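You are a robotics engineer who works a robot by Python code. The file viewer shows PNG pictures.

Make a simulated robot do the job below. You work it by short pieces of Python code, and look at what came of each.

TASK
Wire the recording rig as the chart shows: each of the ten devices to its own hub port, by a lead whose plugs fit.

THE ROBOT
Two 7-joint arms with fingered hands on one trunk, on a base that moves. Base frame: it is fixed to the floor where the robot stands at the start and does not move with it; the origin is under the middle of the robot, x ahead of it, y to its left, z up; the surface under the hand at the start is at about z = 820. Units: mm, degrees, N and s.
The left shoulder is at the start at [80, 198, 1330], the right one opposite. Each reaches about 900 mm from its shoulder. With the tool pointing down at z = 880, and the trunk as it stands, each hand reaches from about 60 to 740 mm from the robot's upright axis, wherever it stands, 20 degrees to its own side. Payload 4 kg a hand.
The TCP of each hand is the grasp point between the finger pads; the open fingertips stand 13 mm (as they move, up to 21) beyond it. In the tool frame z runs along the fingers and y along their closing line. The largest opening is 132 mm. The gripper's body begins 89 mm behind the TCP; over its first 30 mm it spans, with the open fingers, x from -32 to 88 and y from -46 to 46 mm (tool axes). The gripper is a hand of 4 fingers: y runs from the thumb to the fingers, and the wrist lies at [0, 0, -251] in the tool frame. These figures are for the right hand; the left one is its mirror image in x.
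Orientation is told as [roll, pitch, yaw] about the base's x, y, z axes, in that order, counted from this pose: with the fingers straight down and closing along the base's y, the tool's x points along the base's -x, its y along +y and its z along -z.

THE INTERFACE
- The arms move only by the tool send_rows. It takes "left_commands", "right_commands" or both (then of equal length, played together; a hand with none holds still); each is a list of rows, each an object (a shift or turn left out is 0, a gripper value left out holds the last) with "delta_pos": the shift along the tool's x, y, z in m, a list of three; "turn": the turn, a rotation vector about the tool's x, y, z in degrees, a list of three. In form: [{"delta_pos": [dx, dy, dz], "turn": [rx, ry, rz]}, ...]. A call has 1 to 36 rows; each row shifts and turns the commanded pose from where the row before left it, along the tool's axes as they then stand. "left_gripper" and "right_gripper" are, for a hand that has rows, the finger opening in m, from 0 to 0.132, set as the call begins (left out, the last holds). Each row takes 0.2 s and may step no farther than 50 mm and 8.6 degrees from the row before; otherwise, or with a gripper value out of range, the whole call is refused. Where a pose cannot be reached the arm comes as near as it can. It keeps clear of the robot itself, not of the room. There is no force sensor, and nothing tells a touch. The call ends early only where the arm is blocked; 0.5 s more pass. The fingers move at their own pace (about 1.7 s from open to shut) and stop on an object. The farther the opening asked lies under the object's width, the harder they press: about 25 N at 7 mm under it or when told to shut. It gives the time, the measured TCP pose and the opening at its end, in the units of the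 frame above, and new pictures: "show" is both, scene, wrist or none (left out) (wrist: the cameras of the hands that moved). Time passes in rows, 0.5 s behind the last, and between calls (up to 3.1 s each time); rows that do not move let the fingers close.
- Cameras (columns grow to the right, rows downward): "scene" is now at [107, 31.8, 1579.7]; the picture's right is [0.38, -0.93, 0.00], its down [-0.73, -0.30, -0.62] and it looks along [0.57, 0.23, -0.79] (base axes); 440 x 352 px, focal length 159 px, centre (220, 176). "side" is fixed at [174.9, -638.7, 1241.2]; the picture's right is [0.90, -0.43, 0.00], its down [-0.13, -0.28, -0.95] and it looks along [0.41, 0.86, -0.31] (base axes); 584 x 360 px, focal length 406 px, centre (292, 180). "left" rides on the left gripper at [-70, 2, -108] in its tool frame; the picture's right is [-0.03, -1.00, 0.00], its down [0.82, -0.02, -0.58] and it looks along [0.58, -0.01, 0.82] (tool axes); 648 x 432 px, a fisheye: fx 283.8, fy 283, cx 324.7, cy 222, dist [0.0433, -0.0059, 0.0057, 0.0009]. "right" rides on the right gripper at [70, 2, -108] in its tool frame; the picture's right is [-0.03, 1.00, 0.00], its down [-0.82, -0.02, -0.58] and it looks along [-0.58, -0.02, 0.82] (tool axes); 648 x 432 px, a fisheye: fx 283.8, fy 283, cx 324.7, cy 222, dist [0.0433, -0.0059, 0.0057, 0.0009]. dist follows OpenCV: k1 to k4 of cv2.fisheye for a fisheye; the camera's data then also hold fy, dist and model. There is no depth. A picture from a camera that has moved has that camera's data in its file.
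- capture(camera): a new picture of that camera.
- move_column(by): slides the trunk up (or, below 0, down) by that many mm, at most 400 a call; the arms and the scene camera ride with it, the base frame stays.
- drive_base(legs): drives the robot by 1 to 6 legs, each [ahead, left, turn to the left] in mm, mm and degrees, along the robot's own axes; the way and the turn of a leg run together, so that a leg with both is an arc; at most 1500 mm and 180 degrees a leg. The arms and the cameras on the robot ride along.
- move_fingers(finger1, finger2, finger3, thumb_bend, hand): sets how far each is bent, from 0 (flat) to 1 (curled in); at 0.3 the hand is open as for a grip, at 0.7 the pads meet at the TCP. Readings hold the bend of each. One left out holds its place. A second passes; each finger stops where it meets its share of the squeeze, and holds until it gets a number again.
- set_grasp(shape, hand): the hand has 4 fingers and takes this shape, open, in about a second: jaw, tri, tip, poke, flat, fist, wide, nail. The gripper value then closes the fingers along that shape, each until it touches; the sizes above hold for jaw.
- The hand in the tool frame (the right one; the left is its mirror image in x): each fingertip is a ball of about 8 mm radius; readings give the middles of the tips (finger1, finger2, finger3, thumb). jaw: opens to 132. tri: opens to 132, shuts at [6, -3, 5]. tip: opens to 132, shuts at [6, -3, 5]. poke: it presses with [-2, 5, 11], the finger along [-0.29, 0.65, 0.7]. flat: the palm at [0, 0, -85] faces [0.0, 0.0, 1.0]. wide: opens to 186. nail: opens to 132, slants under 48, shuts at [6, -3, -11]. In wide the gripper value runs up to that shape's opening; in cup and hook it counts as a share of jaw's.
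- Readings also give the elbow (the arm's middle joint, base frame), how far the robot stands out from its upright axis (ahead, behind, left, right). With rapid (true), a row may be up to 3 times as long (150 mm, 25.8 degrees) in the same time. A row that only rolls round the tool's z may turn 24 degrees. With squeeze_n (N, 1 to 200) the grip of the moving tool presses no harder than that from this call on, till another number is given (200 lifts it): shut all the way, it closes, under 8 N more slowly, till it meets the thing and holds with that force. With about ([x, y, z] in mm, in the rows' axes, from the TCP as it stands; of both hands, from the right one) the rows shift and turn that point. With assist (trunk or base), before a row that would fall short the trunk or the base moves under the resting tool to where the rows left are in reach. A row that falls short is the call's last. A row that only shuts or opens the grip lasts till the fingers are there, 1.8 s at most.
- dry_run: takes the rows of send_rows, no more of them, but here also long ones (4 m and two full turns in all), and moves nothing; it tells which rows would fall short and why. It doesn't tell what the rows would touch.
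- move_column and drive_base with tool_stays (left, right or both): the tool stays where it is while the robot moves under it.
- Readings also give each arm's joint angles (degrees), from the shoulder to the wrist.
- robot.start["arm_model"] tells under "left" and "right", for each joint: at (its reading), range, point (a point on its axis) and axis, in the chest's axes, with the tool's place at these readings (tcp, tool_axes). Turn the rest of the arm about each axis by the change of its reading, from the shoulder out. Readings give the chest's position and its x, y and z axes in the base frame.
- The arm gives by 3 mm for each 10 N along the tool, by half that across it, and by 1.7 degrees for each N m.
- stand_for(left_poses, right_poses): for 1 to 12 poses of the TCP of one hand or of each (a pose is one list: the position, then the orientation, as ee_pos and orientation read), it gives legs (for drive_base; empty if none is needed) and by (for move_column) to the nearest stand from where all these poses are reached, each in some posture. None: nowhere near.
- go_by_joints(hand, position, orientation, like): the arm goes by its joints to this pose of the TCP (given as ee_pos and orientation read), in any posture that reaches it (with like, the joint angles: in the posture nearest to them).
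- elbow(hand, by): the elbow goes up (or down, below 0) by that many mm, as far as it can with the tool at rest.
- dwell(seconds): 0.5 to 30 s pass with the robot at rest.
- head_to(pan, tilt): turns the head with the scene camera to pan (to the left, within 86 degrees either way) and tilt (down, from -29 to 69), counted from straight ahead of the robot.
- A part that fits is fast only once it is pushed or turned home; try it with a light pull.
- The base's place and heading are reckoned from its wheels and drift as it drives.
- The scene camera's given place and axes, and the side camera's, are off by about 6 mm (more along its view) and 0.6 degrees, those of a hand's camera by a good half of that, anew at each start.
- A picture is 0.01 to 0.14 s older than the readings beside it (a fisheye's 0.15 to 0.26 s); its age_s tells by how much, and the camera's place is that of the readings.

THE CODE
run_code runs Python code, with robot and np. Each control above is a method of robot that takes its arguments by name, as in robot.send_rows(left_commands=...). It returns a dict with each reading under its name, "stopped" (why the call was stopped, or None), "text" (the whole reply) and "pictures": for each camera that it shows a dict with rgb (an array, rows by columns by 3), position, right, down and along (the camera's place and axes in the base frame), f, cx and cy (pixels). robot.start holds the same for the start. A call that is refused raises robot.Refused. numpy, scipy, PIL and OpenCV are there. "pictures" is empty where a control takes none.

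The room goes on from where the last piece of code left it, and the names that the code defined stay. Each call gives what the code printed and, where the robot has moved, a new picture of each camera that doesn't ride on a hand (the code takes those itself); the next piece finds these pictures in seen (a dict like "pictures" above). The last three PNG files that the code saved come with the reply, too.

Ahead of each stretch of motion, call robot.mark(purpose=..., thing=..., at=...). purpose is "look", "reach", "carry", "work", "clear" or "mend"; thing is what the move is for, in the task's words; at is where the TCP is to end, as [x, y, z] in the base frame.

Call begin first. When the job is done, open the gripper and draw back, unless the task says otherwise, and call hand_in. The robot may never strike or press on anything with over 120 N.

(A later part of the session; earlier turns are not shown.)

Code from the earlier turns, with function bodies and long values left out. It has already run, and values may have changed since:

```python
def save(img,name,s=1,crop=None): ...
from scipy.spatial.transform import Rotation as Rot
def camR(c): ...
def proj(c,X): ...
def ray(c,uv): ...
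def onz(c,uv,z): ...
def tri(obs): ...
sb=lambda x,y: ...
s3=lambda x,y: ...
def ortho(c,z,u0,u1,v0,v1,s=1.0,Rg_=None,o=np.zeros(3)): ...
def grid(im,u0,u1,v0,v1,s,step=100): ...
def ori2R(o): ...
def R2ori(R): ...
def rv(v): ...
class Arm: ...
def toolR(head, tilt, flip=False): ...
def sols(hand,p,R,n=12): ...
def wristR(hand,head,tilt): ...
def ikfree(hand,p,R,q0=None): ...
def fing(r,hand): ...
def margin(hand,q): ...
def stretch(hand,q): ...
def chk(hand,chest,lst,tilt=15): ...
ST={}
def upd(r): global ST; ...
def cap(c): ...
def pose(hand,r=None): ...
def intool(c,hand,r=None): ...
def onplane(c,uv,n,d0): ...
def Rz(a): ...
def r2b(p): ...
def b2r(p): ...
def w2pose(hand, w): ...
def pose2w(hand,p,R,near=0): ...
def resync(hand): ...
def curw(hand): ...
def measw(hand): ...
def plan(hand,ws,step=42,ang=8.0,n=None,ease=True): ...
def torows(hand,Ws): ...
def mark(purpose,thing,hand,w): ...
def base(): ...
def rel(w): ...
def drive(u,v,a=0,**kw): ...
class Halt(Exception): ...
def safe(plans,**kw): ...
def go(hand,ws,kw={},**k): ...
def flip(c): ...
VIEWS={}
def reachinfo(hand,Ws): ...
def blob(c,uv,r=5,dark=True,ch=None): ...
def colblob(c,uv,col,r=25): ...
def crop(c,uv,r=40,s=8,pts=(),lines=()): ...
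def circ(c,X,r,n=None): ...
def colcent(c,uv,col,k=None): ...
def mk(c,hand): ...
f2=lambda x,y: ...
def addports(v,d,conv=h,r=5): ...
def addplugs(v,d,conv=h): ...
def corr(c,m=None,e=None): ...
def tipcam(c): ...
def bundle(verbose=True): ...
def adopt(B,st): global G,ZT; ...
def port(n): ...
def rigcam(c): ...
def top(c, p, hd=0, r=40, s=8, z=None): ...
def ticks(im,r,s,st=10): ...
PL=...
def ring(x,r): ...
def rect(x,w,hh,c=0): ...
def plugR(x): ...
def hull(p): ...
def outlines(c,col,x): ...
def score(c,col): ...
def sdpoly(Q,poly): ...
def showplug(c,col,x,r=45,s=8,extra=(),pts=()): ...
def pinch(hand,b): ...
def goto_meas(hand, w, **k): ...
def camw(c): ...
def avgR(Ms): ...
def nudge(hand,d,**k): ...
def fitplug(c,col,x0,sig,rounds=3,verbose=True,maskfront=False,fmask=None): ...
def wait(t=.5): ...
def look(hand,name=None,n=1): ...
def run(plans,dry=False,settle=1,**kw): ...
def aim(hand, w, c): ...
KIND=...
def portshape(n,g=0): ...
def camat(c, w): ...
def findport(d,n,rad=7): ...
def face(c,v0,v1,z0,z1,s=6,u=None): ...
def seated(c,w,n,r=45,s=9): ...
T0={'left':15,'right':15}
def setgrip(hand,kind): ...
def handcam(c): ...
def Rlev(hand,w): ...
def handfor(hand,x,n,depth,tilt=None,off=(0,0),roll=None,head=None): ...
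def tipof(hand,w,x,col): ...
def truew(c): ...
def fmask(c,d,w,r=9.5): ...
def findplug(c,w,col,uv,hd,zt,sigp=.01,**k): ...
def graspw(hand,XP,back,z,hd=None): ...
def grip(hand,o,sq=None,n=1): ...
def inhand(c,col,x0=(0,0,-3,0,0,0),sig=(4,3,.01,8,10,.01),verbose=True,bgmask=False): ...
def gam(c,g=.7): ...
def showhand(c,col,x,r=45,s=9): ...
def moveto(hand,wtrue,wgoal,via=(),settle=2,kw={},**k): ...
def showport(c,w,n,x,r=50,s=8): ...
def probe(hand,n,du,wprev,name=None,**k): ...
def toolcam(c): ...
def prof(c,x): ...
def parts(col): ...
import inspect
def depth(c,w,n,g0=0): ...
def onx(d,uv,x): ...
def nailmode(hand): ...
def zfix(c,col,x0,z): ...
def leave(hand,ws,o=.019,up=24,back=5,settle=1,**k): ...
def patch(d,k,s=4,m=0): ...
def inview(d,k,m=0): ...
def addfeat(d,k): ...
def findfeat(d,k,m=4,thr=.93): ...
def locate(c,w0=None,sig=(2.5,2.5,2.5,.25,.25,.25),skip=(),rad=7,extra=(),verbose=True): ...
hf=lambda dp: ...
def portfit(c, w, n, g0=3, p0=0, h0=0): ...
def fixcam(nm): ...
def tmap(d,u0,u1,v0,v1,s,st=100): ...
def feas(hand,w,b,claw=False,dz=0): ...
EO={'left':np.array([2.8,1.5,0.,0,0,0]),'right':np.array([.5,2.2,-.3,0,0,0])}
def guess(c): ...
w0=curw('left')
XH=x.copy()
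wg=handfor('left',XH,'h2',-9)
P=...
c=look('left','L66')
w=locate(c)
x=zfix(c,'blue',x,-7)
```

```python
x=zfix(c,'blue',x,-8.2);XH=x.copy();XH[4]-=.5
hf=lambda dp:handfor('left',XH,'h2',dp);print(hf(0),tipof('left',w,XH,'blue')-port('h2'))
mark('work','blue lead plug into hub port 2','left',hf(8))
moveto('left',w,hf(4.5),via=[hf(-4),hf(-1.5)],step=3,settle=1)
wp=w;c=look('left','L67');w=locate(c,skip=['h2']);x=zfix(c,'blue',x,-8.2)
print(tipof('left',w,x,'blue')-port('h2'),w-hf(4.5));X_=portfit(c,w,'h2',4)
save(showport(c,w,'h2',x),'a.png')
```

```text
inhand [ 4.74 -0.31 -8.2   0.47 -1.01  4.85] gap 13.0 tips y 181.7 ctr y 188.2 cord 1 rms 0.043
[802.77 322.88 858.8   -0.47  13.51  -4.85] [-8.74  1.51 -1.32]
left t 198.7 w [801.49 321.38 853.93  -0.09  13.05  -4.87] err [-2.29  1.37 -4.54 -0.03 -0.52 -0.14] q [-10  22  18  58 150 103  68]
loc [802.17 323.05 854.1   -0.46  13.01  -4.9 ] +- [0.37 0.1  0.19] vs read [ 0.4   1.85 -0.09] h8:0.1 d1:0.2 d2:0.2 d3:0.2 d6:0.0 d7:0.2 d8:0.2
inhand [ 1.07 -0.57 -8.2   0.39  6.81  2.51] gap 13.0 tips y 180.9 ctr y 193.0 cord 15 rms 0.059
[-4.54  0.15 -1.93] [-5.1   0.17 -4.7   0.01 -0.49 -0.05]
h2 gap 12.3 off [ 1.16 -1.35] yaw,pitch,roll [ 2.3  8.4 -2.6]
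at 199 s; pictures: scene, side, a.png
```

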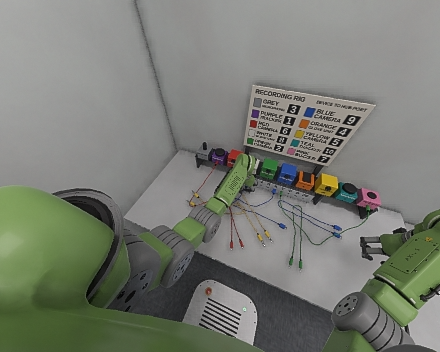

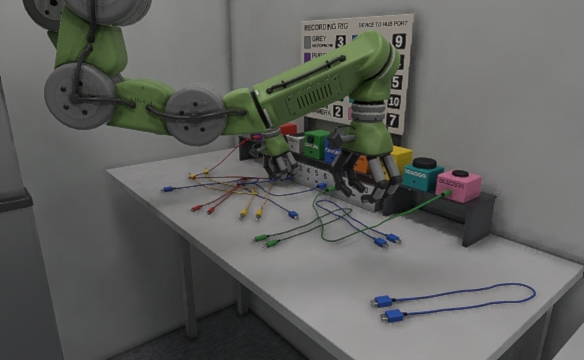

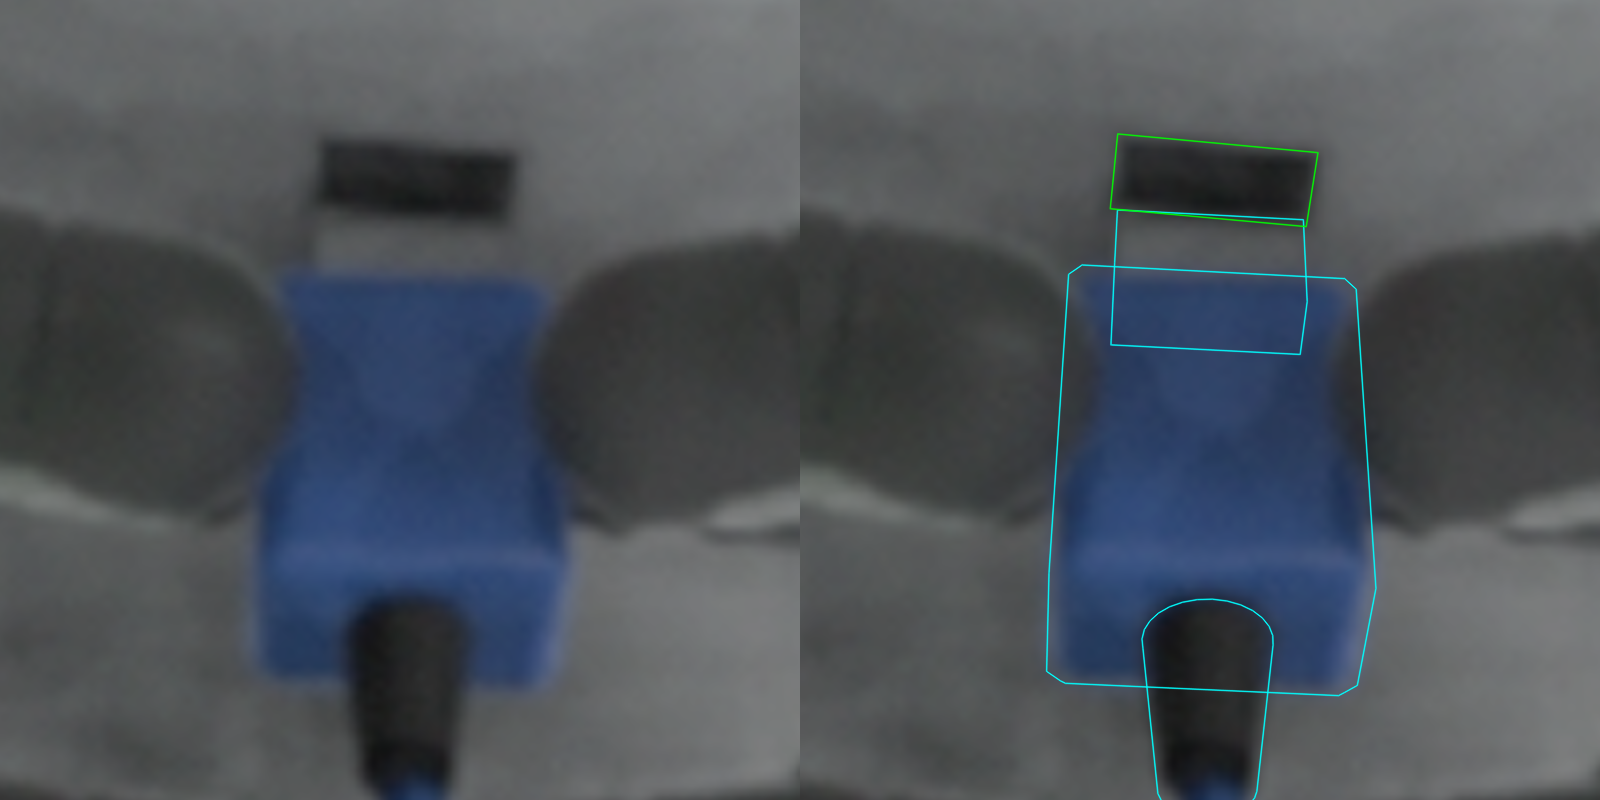

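```python
save(gam(c)['rgb'],'b.png',2);s=cap('side');save(crop(gam(s),(245,180),85,7),'a.png')
cr=look('right','R61');wr=locate(cr);dr=camat(cr,wr);print(proj(dr,port('h2')));save(crop(gam(cr),proj(dr,port('h2')-[25,0,0])[0],25,16),'c.png')
print(ST['left_elbow'],b2r(ST['left_elbow']))
```

```text
loc [ 601.14 -187.01  979.55   -0.08    0.05   -0.11] +- [1.16 0.48 0.88] vs read [-0.32  2.27  0.01] h3:0.0 h4:0.1 h5:0.1 teal:0.0 blue:0.1 green:0.1 tteal:0.0
[[ 40.75 144.98]]
[321.0, 484.7, 1069.1] [ 426.31  394.52 1069.1 ]
at 199 s; pictures: b.png, a.png, c.png
```

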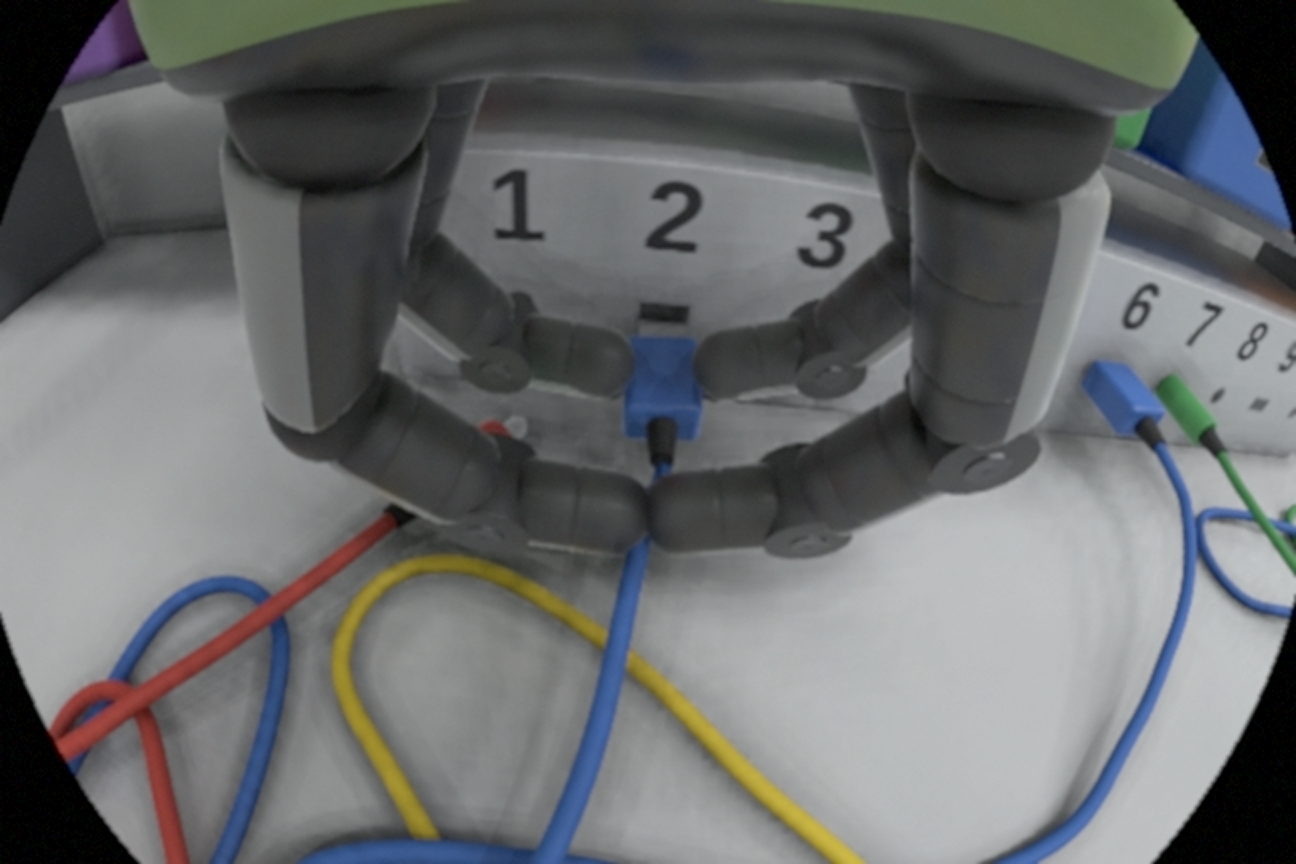

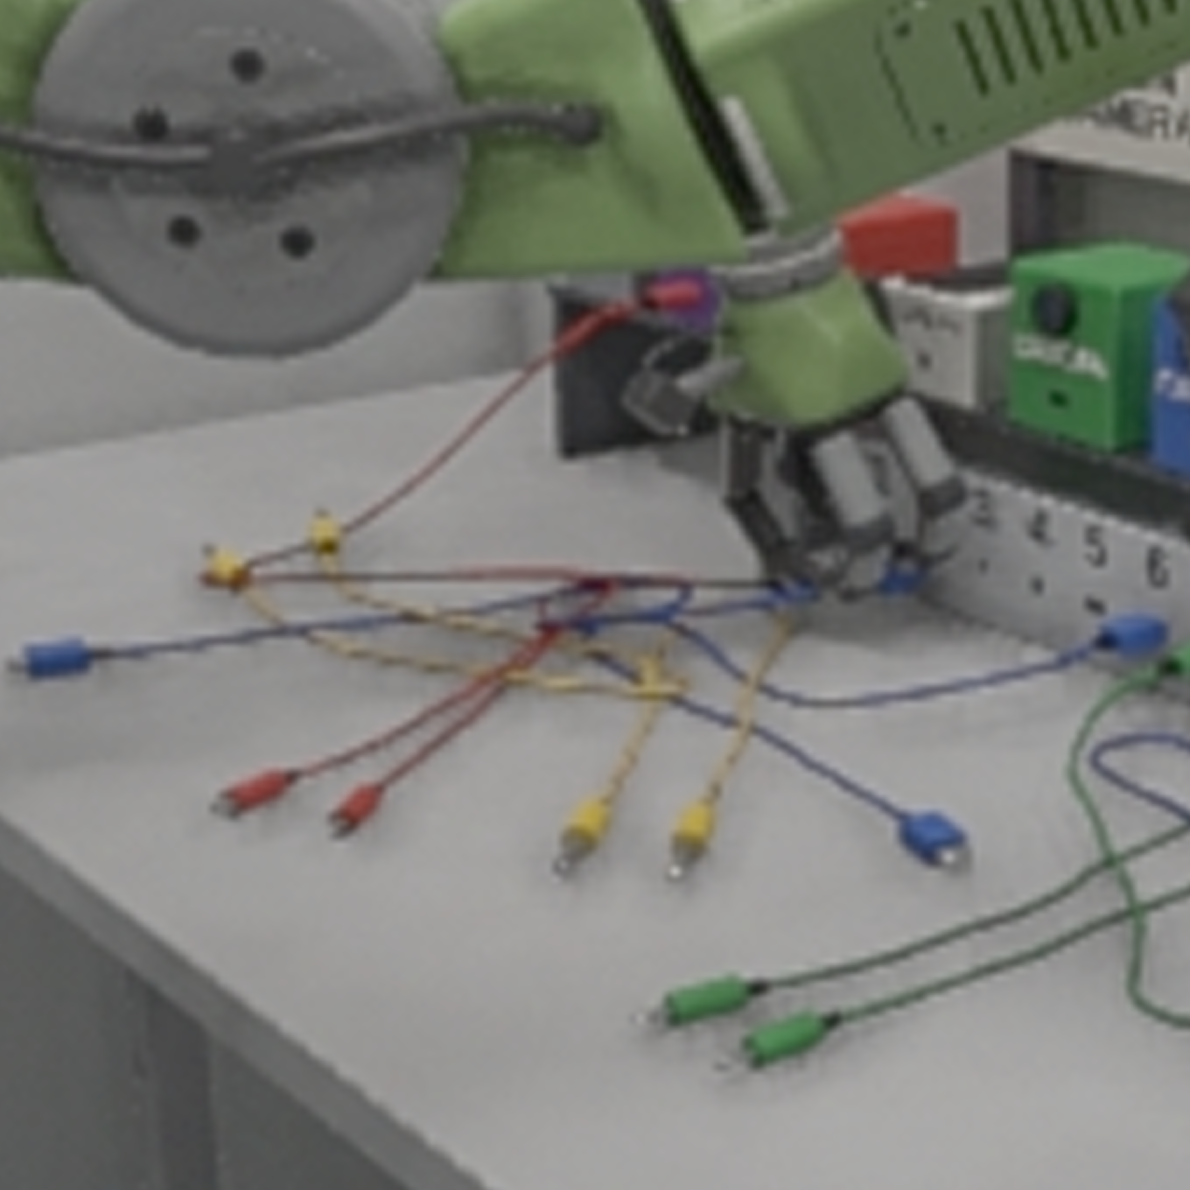

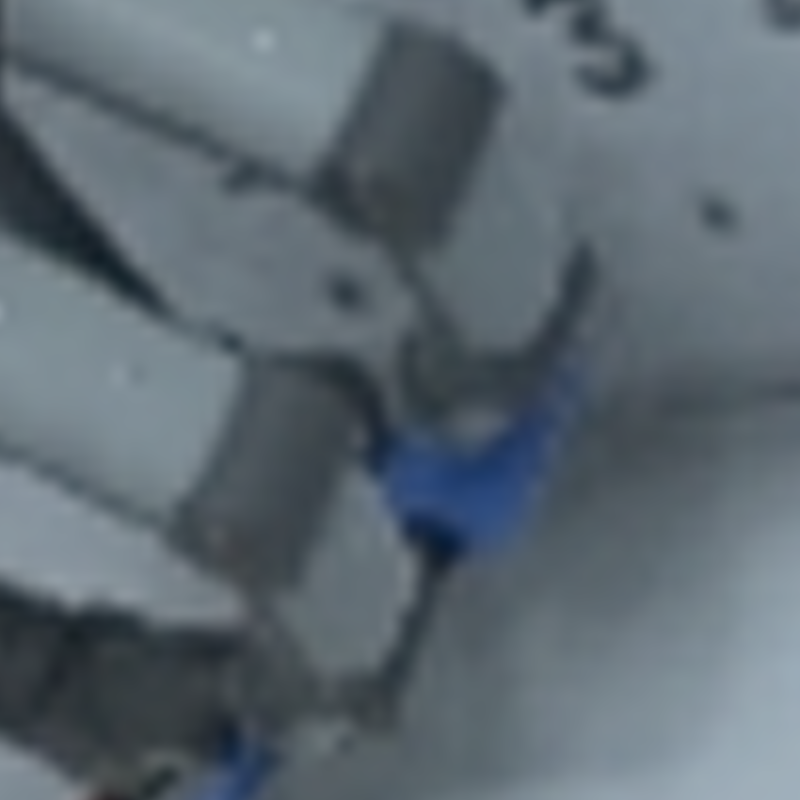

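```python
ims=[]
for z in [-8.2,-10,-11.6]:
    x_=zfix(c,'blue',x+np.array([-(z+8.2)*1.3,0,0,0,0,0]),z);R=Rlev('left',w);Xw=np.r_[w[:3]+R@x_[:3],Rot.from_matrix(R@plugR(x_)).as_euler('ZYX',degrees=True)*[1,-1,1]]
    print(z,tipof('left',w,x_,'blue')-port('h2'),Xw)
    ims.append(crop(gam(cr),proj(dr,port('h2')-[25,0,5])[0],16,18,[],[(np.r_[o,o[:1]],(0,255,255)) for o in outlines(dr,'blue',Xw)[:1]]))
save(np.hstack(ims),'a.png')
```

```text
inhand [ 1.07 -0.58 -8.2   0.38  6.84  2.48] gap 13.0 tips y 180.9 ctr y 193.0 cord 14 rms 0.059
-8.2 [-4.54  0.14 -1.92] [803.37 321.76 846.     0.59   7.79  -2.47]
inhand [  3.26  -0.75 -10.    -0.15   8.66   1.78] gap 13.1 tips y 180.8 ctr y 193.0 cord 13 rms 0.057
-10 [-2.43 -0.34 -2.98] [805.59 321.42 844.26   0.23   9.65  -3.19]
inhand [  5.17  -0.83 -11.6   -0.27  10.88   1.54] gap 13.1 tips y 180.9 ctr y 193.1 cord 10 rms 0.066
-11.6 [-0.64 -0.54 -3.73] [807.53 321.19 842.71   0.3   11.87  -3.47]
at 199 s; pictures: a.png
```

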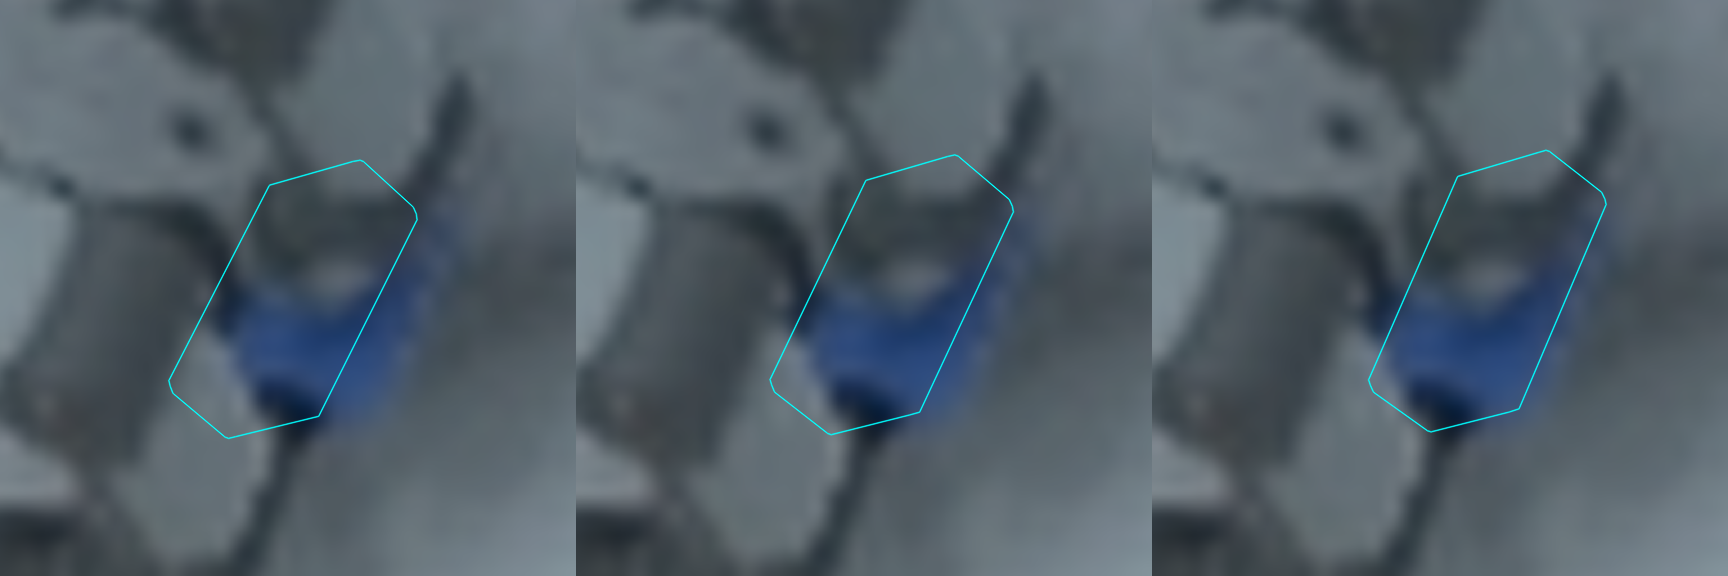

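```python
XH=np.array([5.7,-.83,-12,-.27,9.5,1.5]);e=np.array([3.4,2.9,.3,-.4,-.06,-.1])
wg=handfor('left',XH,'h2',-4.5);print(wg)
robot.mark(purpose='mend',thing='blue lead plug at hub port 2',at=w2pose('left',wg)[0].round().tolist())
go('left',[curw('left')+[-8.5,0,0,0,-1,0],wg-e],step=5,ang=4,kw=dict(settle=2))
c=look('left','L68');w=locate(c);x=zfix(c,'blue',XH,-12);fing(ST,'left')
print(tipof('left',w,x,'blue')-port('h2'),w-curw('left'))
def second(hand,w,x,col,r=16,s=18):
    o='right' if hand=='left' else 'left';c2=look(o);w2=locate(c2,verbose=False);d2=camat(c2,w2);R=Rlev(hand,w)
    Xw=np.r_[w[:3]+R@x[:3],Rot.from_matrix(R@plugR(x)).as_euler('ZYX',degrees=True)*[1,-1,1]]
    return showplug(gam(d2),col,Xw,r,s)
save(showport(c,w,'h2',x),'a.png');save(second('left',w,x,'blue'),'b.png')
```

```text
[799.57 322.99 863.51   0.27   2.5   -1.5 ]
left t 200.9 w [797.8  320.28 863.17   0.48   2.5   -1.2 ] err [ 1.63  0.19 -0.04 -0.19 -0.06  0.2 ] q [-11  32  17  46 143 114  63]
loc [799.96 321.46 862.8    0.16   2.51  -1.31] +- [0.32 0.11 0.25] vs read [ 1.94  1.93 -0.47] h8:0.1 d1:0.3 d2:0.1 d3:0.2 d6:0.2 d7:0.3
inhand [  4.76  -1.27 -12.     0.06  13.68   0.31] gap 12.6 tips y 181.0 ctr y 194.3 cord -6 rms 0.047
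left nail 3.6 [0.76, 0.71, 0.72, 0.6] [[-18.8, 4.2, -10.0], [18.3, 14.7, -9.7], [18.6, -13.7, -10.0], [-19.6, -9.2, -10.9]] None
[-5.09 -1.82  0.98] [ 3.79  1.38 -0.41 -0.51 -0.05  0.09]
at 202 s; pictures: scene, side, a.png, b.png
```

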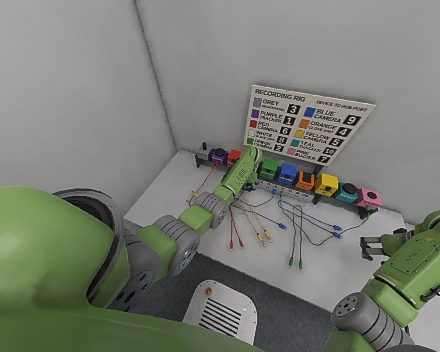

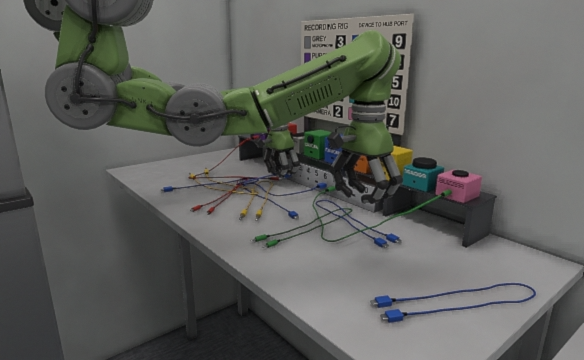

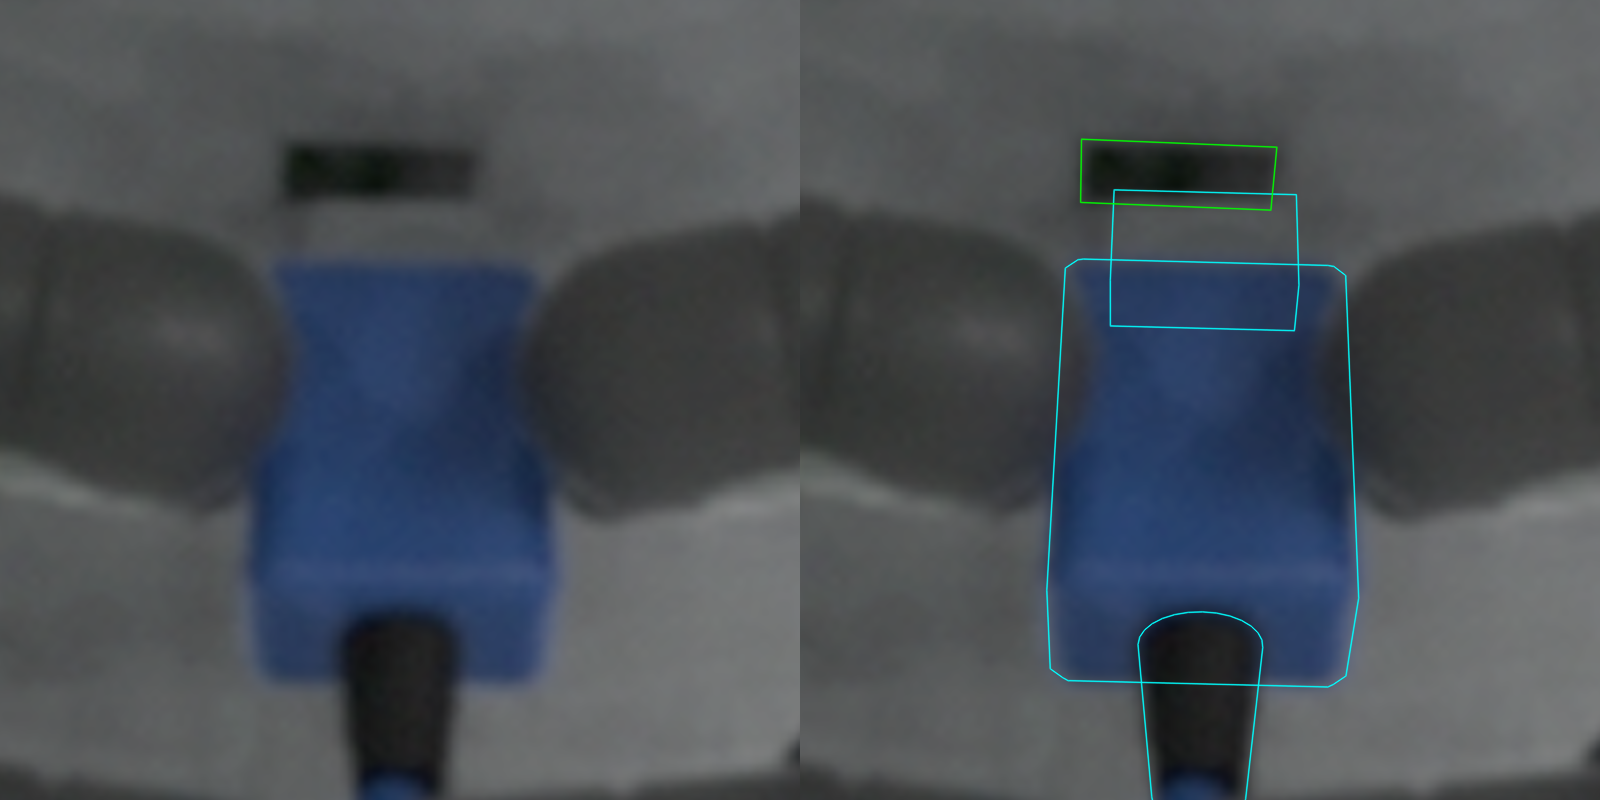

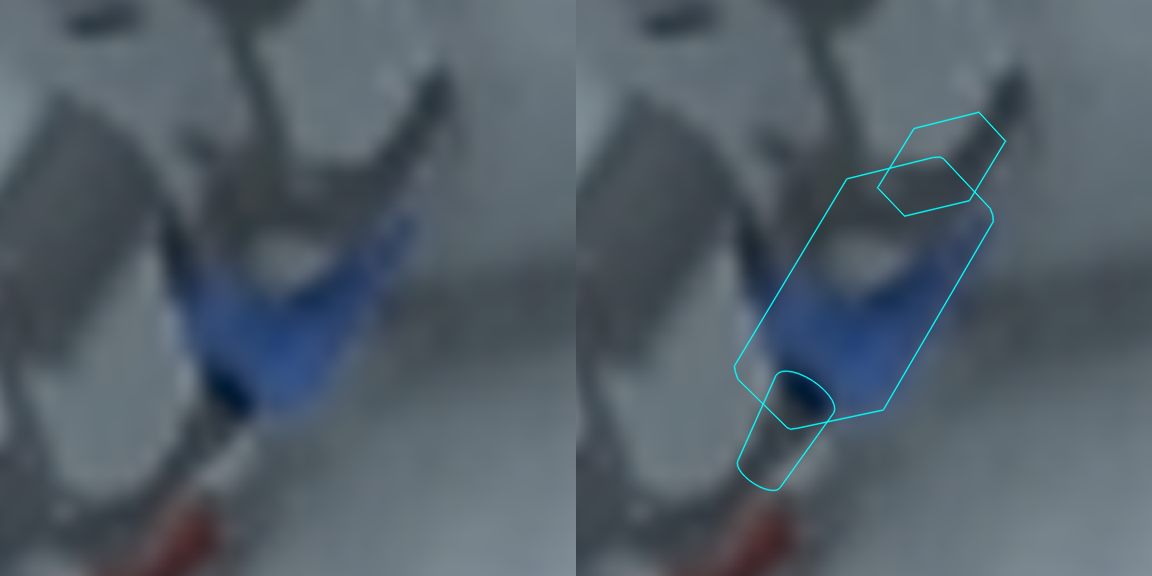

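```python
src=inspect.getsource(inhand);DIL={}
src=src.replace("b_,r_,c_=f(sdpoly(Q,ol[0])),f(sdpoly(Q,ol[1])),","dl=DIL.get((c['hand'],col),0);b_,r_,c_=f(sdpoly(Q,ol[0])-dl),f(sdpoly(Q,ol[1])+dl),")
exec(src)
def calib(nm,n,t0,x0=None,ztrue=None):
    c_=VIEWS[nm];h_=c_['hand'];col=KIND[n];keep=T0[h_];T0[h_]=t0;w_=locate(c_,skip=[n],verbose=False);R=Rlev(h_,w_);p=R.T@(port(n)-[13,0,0]-w_[:3]);out=[]
    if x0 is None: x0=np.r_[p,-w_[3],t0-w_[4],-w_[5]]
    for dl in [0,.3,.6,.9]:
        DIL[(h_,col)]=dl;x_=inhand(c_,col,x0,sig=(6,3,6,8,10,5 if col=='blue' else .01),verbose=False);f_=w_[:3]+R@(x_[:3]+plugR(x_)[:,0]*13)-port(n)
        out.append('%.1f: du %.1f dz %.1f pitch %.1f'%(dl,f_[0],f_[2],x_[4]+w_[4]-t0))
    T0[h_]=keep;DIL[(h_,col)]=0;print(nm,n,' | '.join(out))
calib('L34','purple',0,np.array([3,0,-2,0,3,0]));calib('L35','purple',0);calib('L36','purple',0)
calib('R36','pink',0);calib('R46','h7',8);calib('R43','h7',8,np.array([-1,0,-3,0,1,0]));calib('R53','h6',8);calib('L68','h2',12,x)
```

```text
L34 purple 0.0: du -6.8 dz 2.3 pitch -0.5 | 0.3: du -5.7 dz 1.0 pitch -0.1 | 0.6: du -4.5 dz -0.4 pitch 0.3 | 0.9: du -2.7 dz -2.4 pitch 1.2
L35 purple 0.0: du -1.4 dz 2.4 pitch 0.0 | 0.3: du -0.1 dz 0.9 pitch 0.7 | 0.6: du 0.9 dz -0.3 pitch 1.0 | 0.9: du 2.2 dz -1.7 pitch 1.5
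L36 purple 0.0: du -1.5 dz 2.8 pitch 0.1 | 0.3: du -0.1 dz 1.2 pitch 0.9 | 0.6: du 1.3 dz -0.4 pitch 1.9 | 0.9: du 2.8 dz -2.1 pitch 2.8
R36 pink 0.0: du 5.0 dz -4.1 pitch 3.5 | 0.3: du 5.3 dz -4.6 pitch 3.0 | 0.6: du 7.2 dz -6.4 pitch 3.9 | 0.9: du 14.0 dz -12.0 pitch 8.6
R46 h7 0.0: du -2.6 dz 2.0 pitch 1.4 | 0.3: du -1.2 dz 1.0 pitch 1.6 | 0.6: du -0.2 dz 0.1 pitch 1.6 | 0.9: du 1.1 dz -0.9 pitch 1.5
R43 h7 0.0: du -7.5 dz 1.2 pitch 3.7 | 0.3: du -6.2 dz 0.2 pitch 3.9 | 0.6: du -4.6 dz -1.0 pitch 4.2 | 0.9: du -3.6 dz -1.8 pitch 4.2
R53 h6 0.0: du -1.7 dz 2.0 pitch -0.2 | 0.3: du -0.4 dz 0.9 pitch -0.1 | 0.6: du 0.2 dz 0.3 pitch -0.4 | 0.9: du 2.0 dz -1.1 pitch 0.0
L68 h2 0.0: du -14.7 dz 2.0 pitch 2.7 | 0.3: du -13.4 dz 0.5 pitch 3.0 | 0.6: du -12.2 dz -0.8 pitch 3.4 | 0.9: du -10.9 dz -2.2 pitch 3.7
at 202 s; pictures: none, as the robot has not moved
```

```python
for h_ in ['left','right']:
    for col in PL: DIL[(h_,col)]=.5
x=inhand(c,'blue',x,sig=(4,3,3,8,10,5));XH=x.copy();XH[4]-=1.2;print(tipof('left',w,XH,'blue')-port('h2'))
hf=lambda dp,dz=0:handfor('left',XH,'h2',dp,tilt=1.2,off=(0,dz))
mark('work','blue lead plug into hub port 2','left',hf(8))
moveto('left',w,hf(3.5,.5),via=[hf(-2.5,.1),hf(0,.2)],step=2,settle=1)
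wp=w;c=look('left','L69');w=locate(c,skip=['h2']);x=inhand(c,'blue',x,sig=(4,3,3,8,10,5))
print(tipof('left',w,x,'blue')-port('h2'),w-hf(3.5,.5))
save(showport(c,w,'h2',x),'a.png')
```

```text
inhand [  5.33  -1.18 -12.48   0.57  12.74   0.27] gap 12.6 tips y 181.0 ctr y 194.3 cord -8 rms 0.048
[-4.57 -1.58 -0.37]
left t 204.1 w [804.31 321.45 862.44   0.03   1.1   -0.4 ] err [-0.23 -0.3  -2.21  0.08 -0.15 -0.04] q [-11  37  15  42 143 113  63]
loc [805.95 323.65 863.59  -0.18   1.    -0.28] +- [0.53 0.14 0.41] vs read [0.57 1.06 0.17] h8:0.0 d2:0.0 d6:0.2 d7:0.2
inhand [  5.35  -1.36 -12.51   0.09  13.02   0.1 ] gap 12.7 tips y 180.9 ctr y 194.3 cord 2 rms 0.053
[1.08 0.35 0.27] [-2.38  0.54 -0.65  0.39 -0.2  -0.01]
at 204 s; pictures: scene, side, a.png
```

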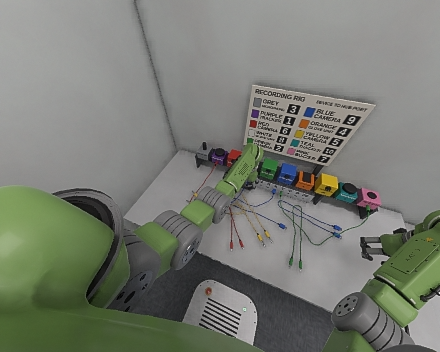

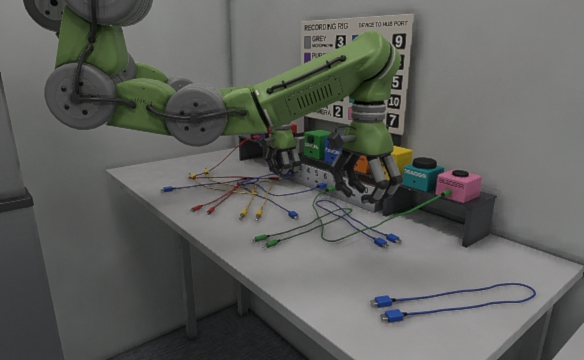

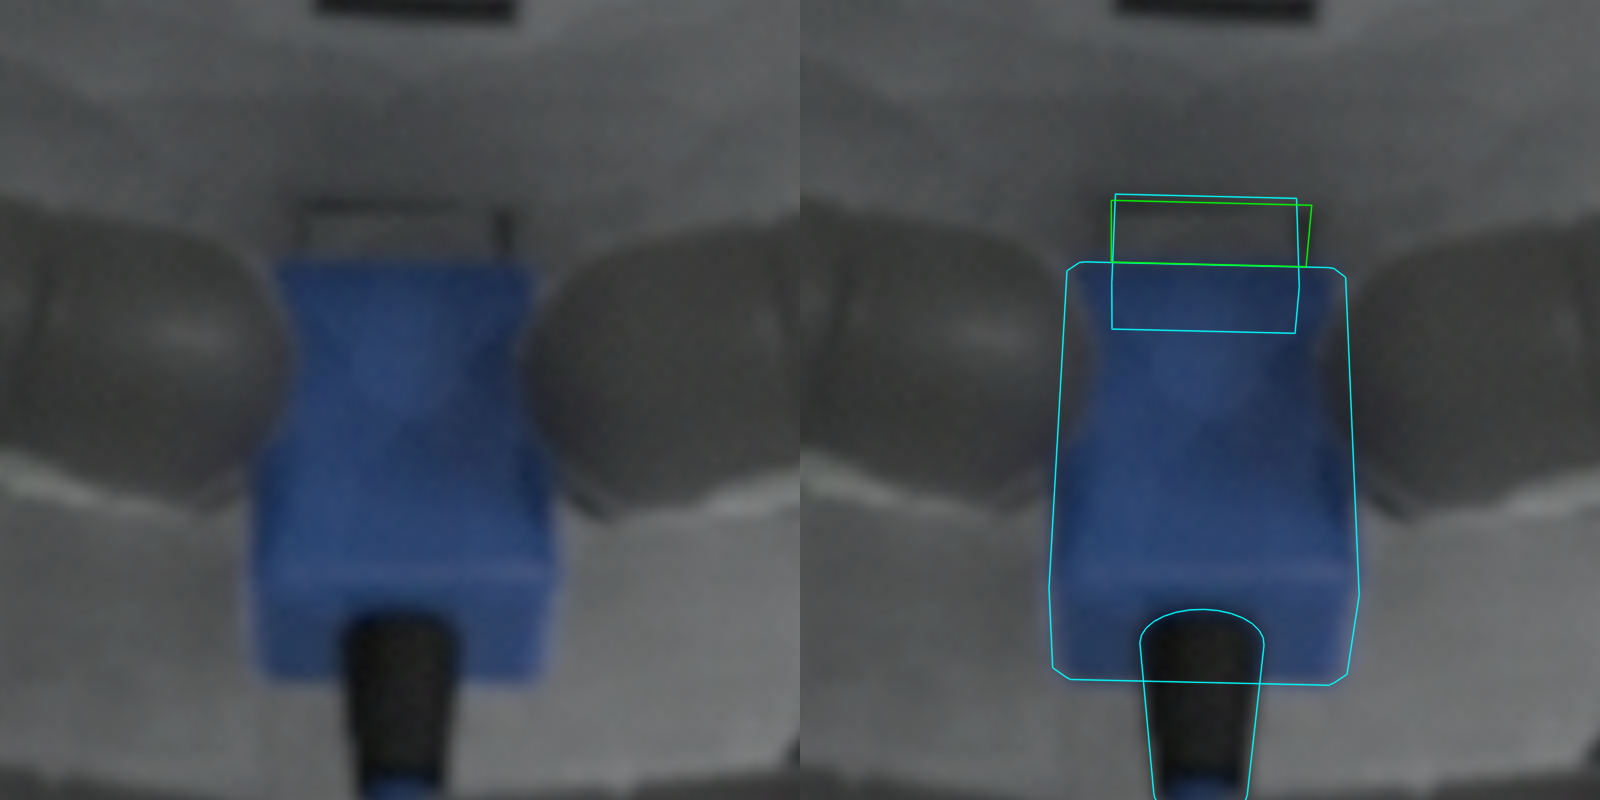

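```python
def push(hand,n,du,dz=None,dv=0,name=None,g0=3,step=2.5,show=True,dang=(0,0,0),settle=1,**k):
    dz=.3*du if dz is None else dz
    go(hand,[curw(hand)+[du,dv,dz,*dang]],step=step,kw=dict(settle=settle,**k))
    c=look(hand,name);w=locate(c,skip=[n],verbose=False);X_=portfit(c,w,n,g0);e_=w-curw(hand)-EO[hand]
    print('w',w,'give',e_[:3].round(1),list(c['ob']),np.array(ST[hand+'_fingertips'])[1:3,1])
    if show: save(showplug(gam(camat(c,w)),KIND[n],X_,45,8,extra=[(proj(camat(c,w),np.r_[portshape(n),portshape(n)[:1]]),(0,255,0))]),'a.png')
    return c,w,X_
src=inspect.getsource(fitplug).replace("b_,r_=f(ol[0]),f(ol[1]);","dl=DIL.get((c['hand'],col),0);g=lambda p,e:.5-.5*erf((sdpoly(Q,p)-e)/bl/1.414);b_,r_=g(ol[0],dl),g(ol[1],-dl);");exec(src)
EO['left']=np.array([3.7,1.7,-.4,0,0,0])
c,w,X_=push('left','h2',4.5,1.4,-.3,'L70',g0=4)
```

```text
left t 205.3 w [807.02 321.92 862.51   0.03   1.    -0.4 ] err [-2.03  0.48 -3.54  0.08 -0.25 -0.04] q [-11  39  14  40 144 112  64]
h2 gap 4.8 off [-0.12  0.05] yaw,pitch,roll [-0.5  3.  -0.9]
w [809.48 323.58 862.81  -0.13   1.01  -0.28] give [-3.3  0.4 -2.8] ['h8', 'd2', 'd6', 'd7'] [ 14.7 -13.7]
at 206 s; pictures: scene, side, a.png
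```

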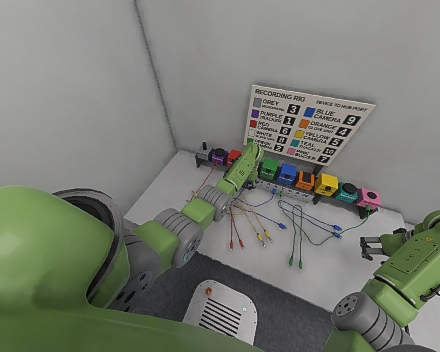

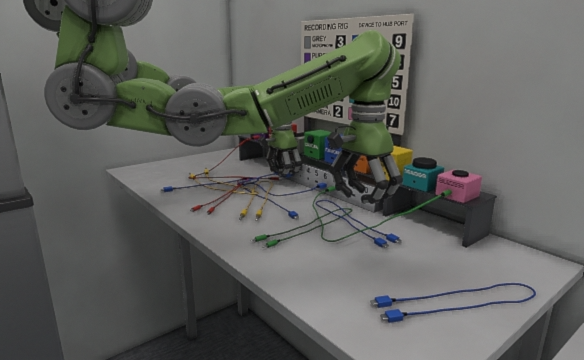

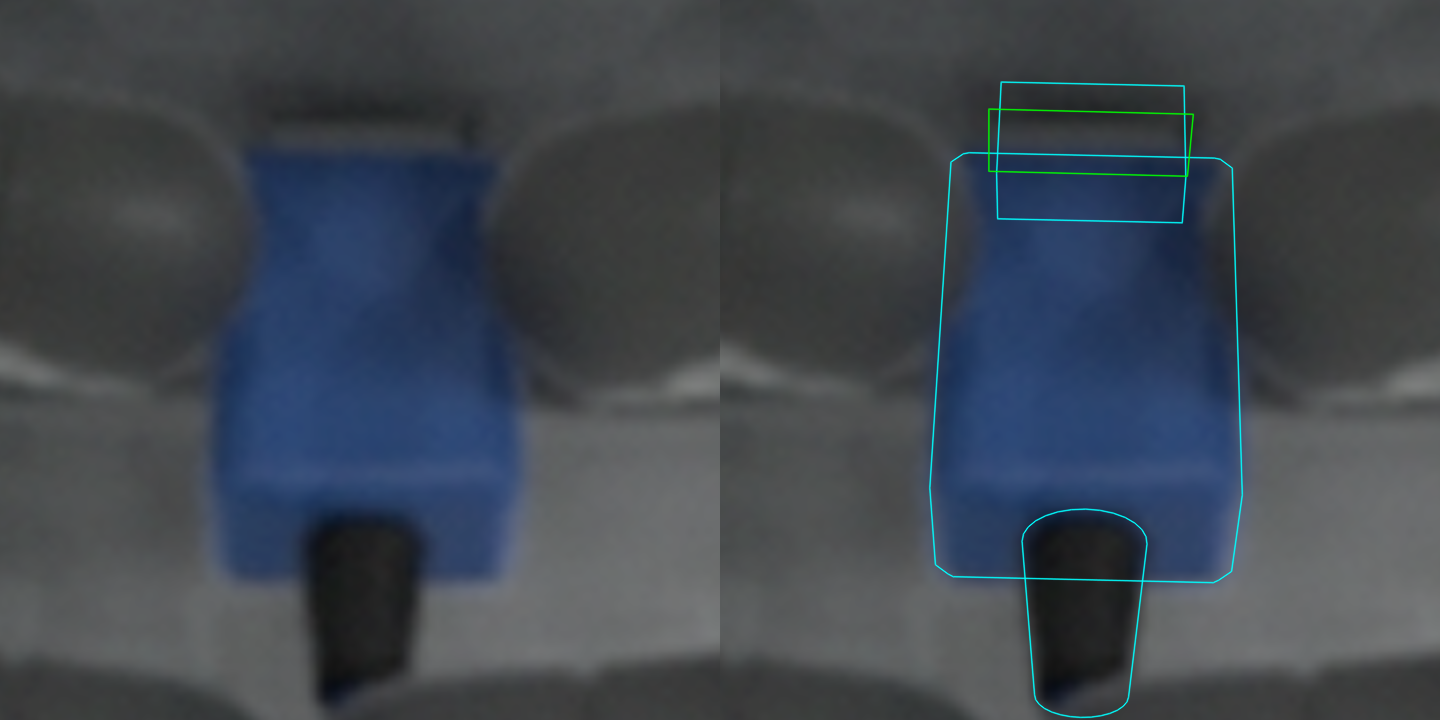

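```python
c,w,X_=push('left','h2',6.5,2.6,-.3,'L71',g0=2,dang=(0,3,.5))
```

```text
left t 207.1 w [814.47 322.23 864.17  -0.06   3.8    0.  ] err [-1.07  1.09 -4.48 -0.01 -0.45 -0.14] q [-11  37  14  43 144 110  65]
h2 gap 5.5 off [0.32 0.81] yaw,pitch,roll [ 3.3  5.2 -1.7]
w [814.97 323.73 865.72  -0.03   3.78   0.28] give [-4.3  0.9 -2.5] ['h8', 'd6', 'd7'] [ 6.6 -5. ]
at 207 s; pictures: scene, side, a.png
```

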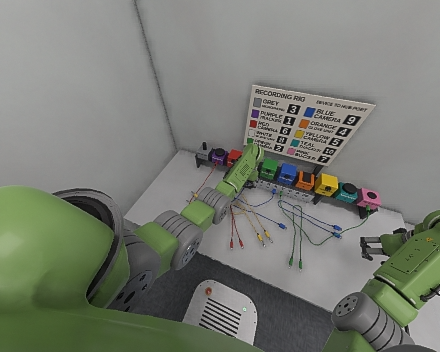

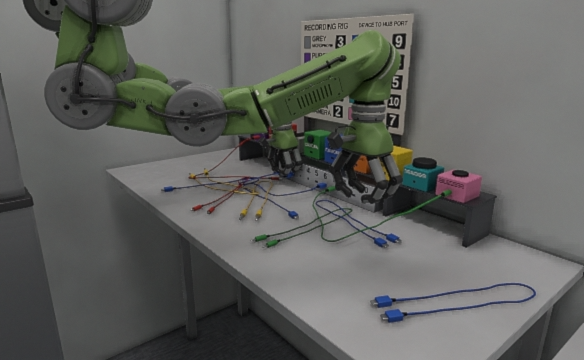

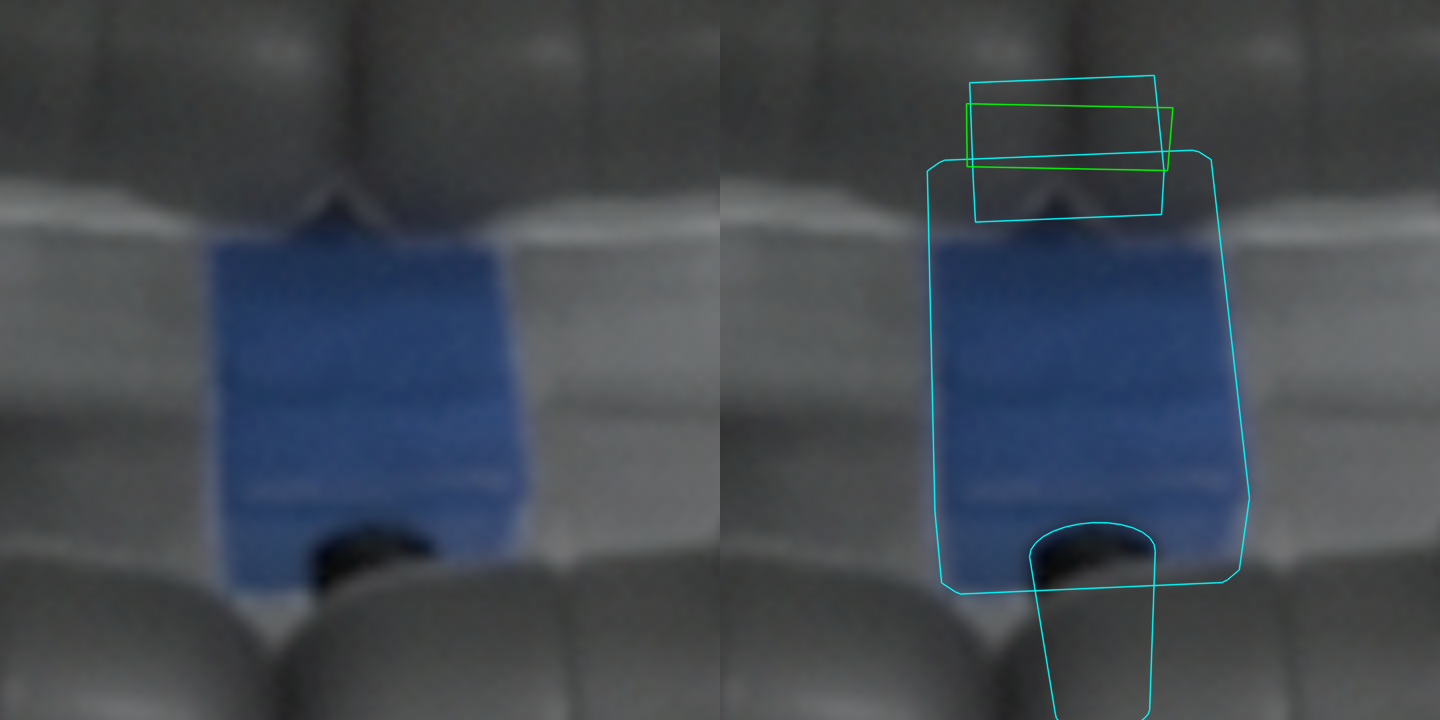

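```python
T0['left']=10
wg=np.r_[port('h2')+[-24.3,-.8,-1.0],1,10,0];w0=curw('left')
robot.mark(purpose='mend',thing='blue lead plug in hub port 2',at=w2pose('left',wg)[0].round().tolist())
P=np.vstack([w0+[-3,0,-1.5,0,0,0],w0+[-4,0,-2,0,.3,0],w0+[-4.5,0,-2,0,.6,0],w0+[-5,0,-2,0,1,0],w0+[-6,0,-2,0,2,0],plan('left',[wg-EO['left']+[0,0,12,0,0,0]],step=10)[1:]])
safe({'left':P},left_gripper=.027,squeeze_n=200,settle=1);fing(ST,'left')
c=look('left','L72');w=locate(c);X_=portfit(c,w,'h2',5,4);print(w-curw('left'))
save(showplug(gam(camat(c,w)),'blue',X_,45,8),'a.png');save(gam(c)['rgb'],'b.png',2)
```

```text
left t 209.1 w [800.9  319.54 859.06   1.02  10.    -0.1 ] err [ 0.18  0.2  -3.11  0.02  0.   -0.1 ] q [-12  26  19  54 143 108  68]
left nail 27.2 [0.67, 0.67, 0.67, 0.51] [[-18.7, 21.9, -10.1], [17.9, 20.8, -9.9], [17.9, -21.0, -10.2], [-19.1, -21.9, -11.4]] None
loc [803.54 322.03 859.95   0.65  10.02  -0.12] +- [0.34 0.1  0.21] vs read [0.82 1.4  1.07] h8:0.1 d1:0.2 d2:0.0 d3:0.3 d6:0.1 d7:0.4
h2 gap 4.1 off [-0.38  0.07] yaw,pitch,roll [ 1.9  4.8 -0.9]
[ 2.82  2.69 -2.22 -0.35  0.02 -0.12]
at 209 s; pictures: scene, side, a.png, b.png
```

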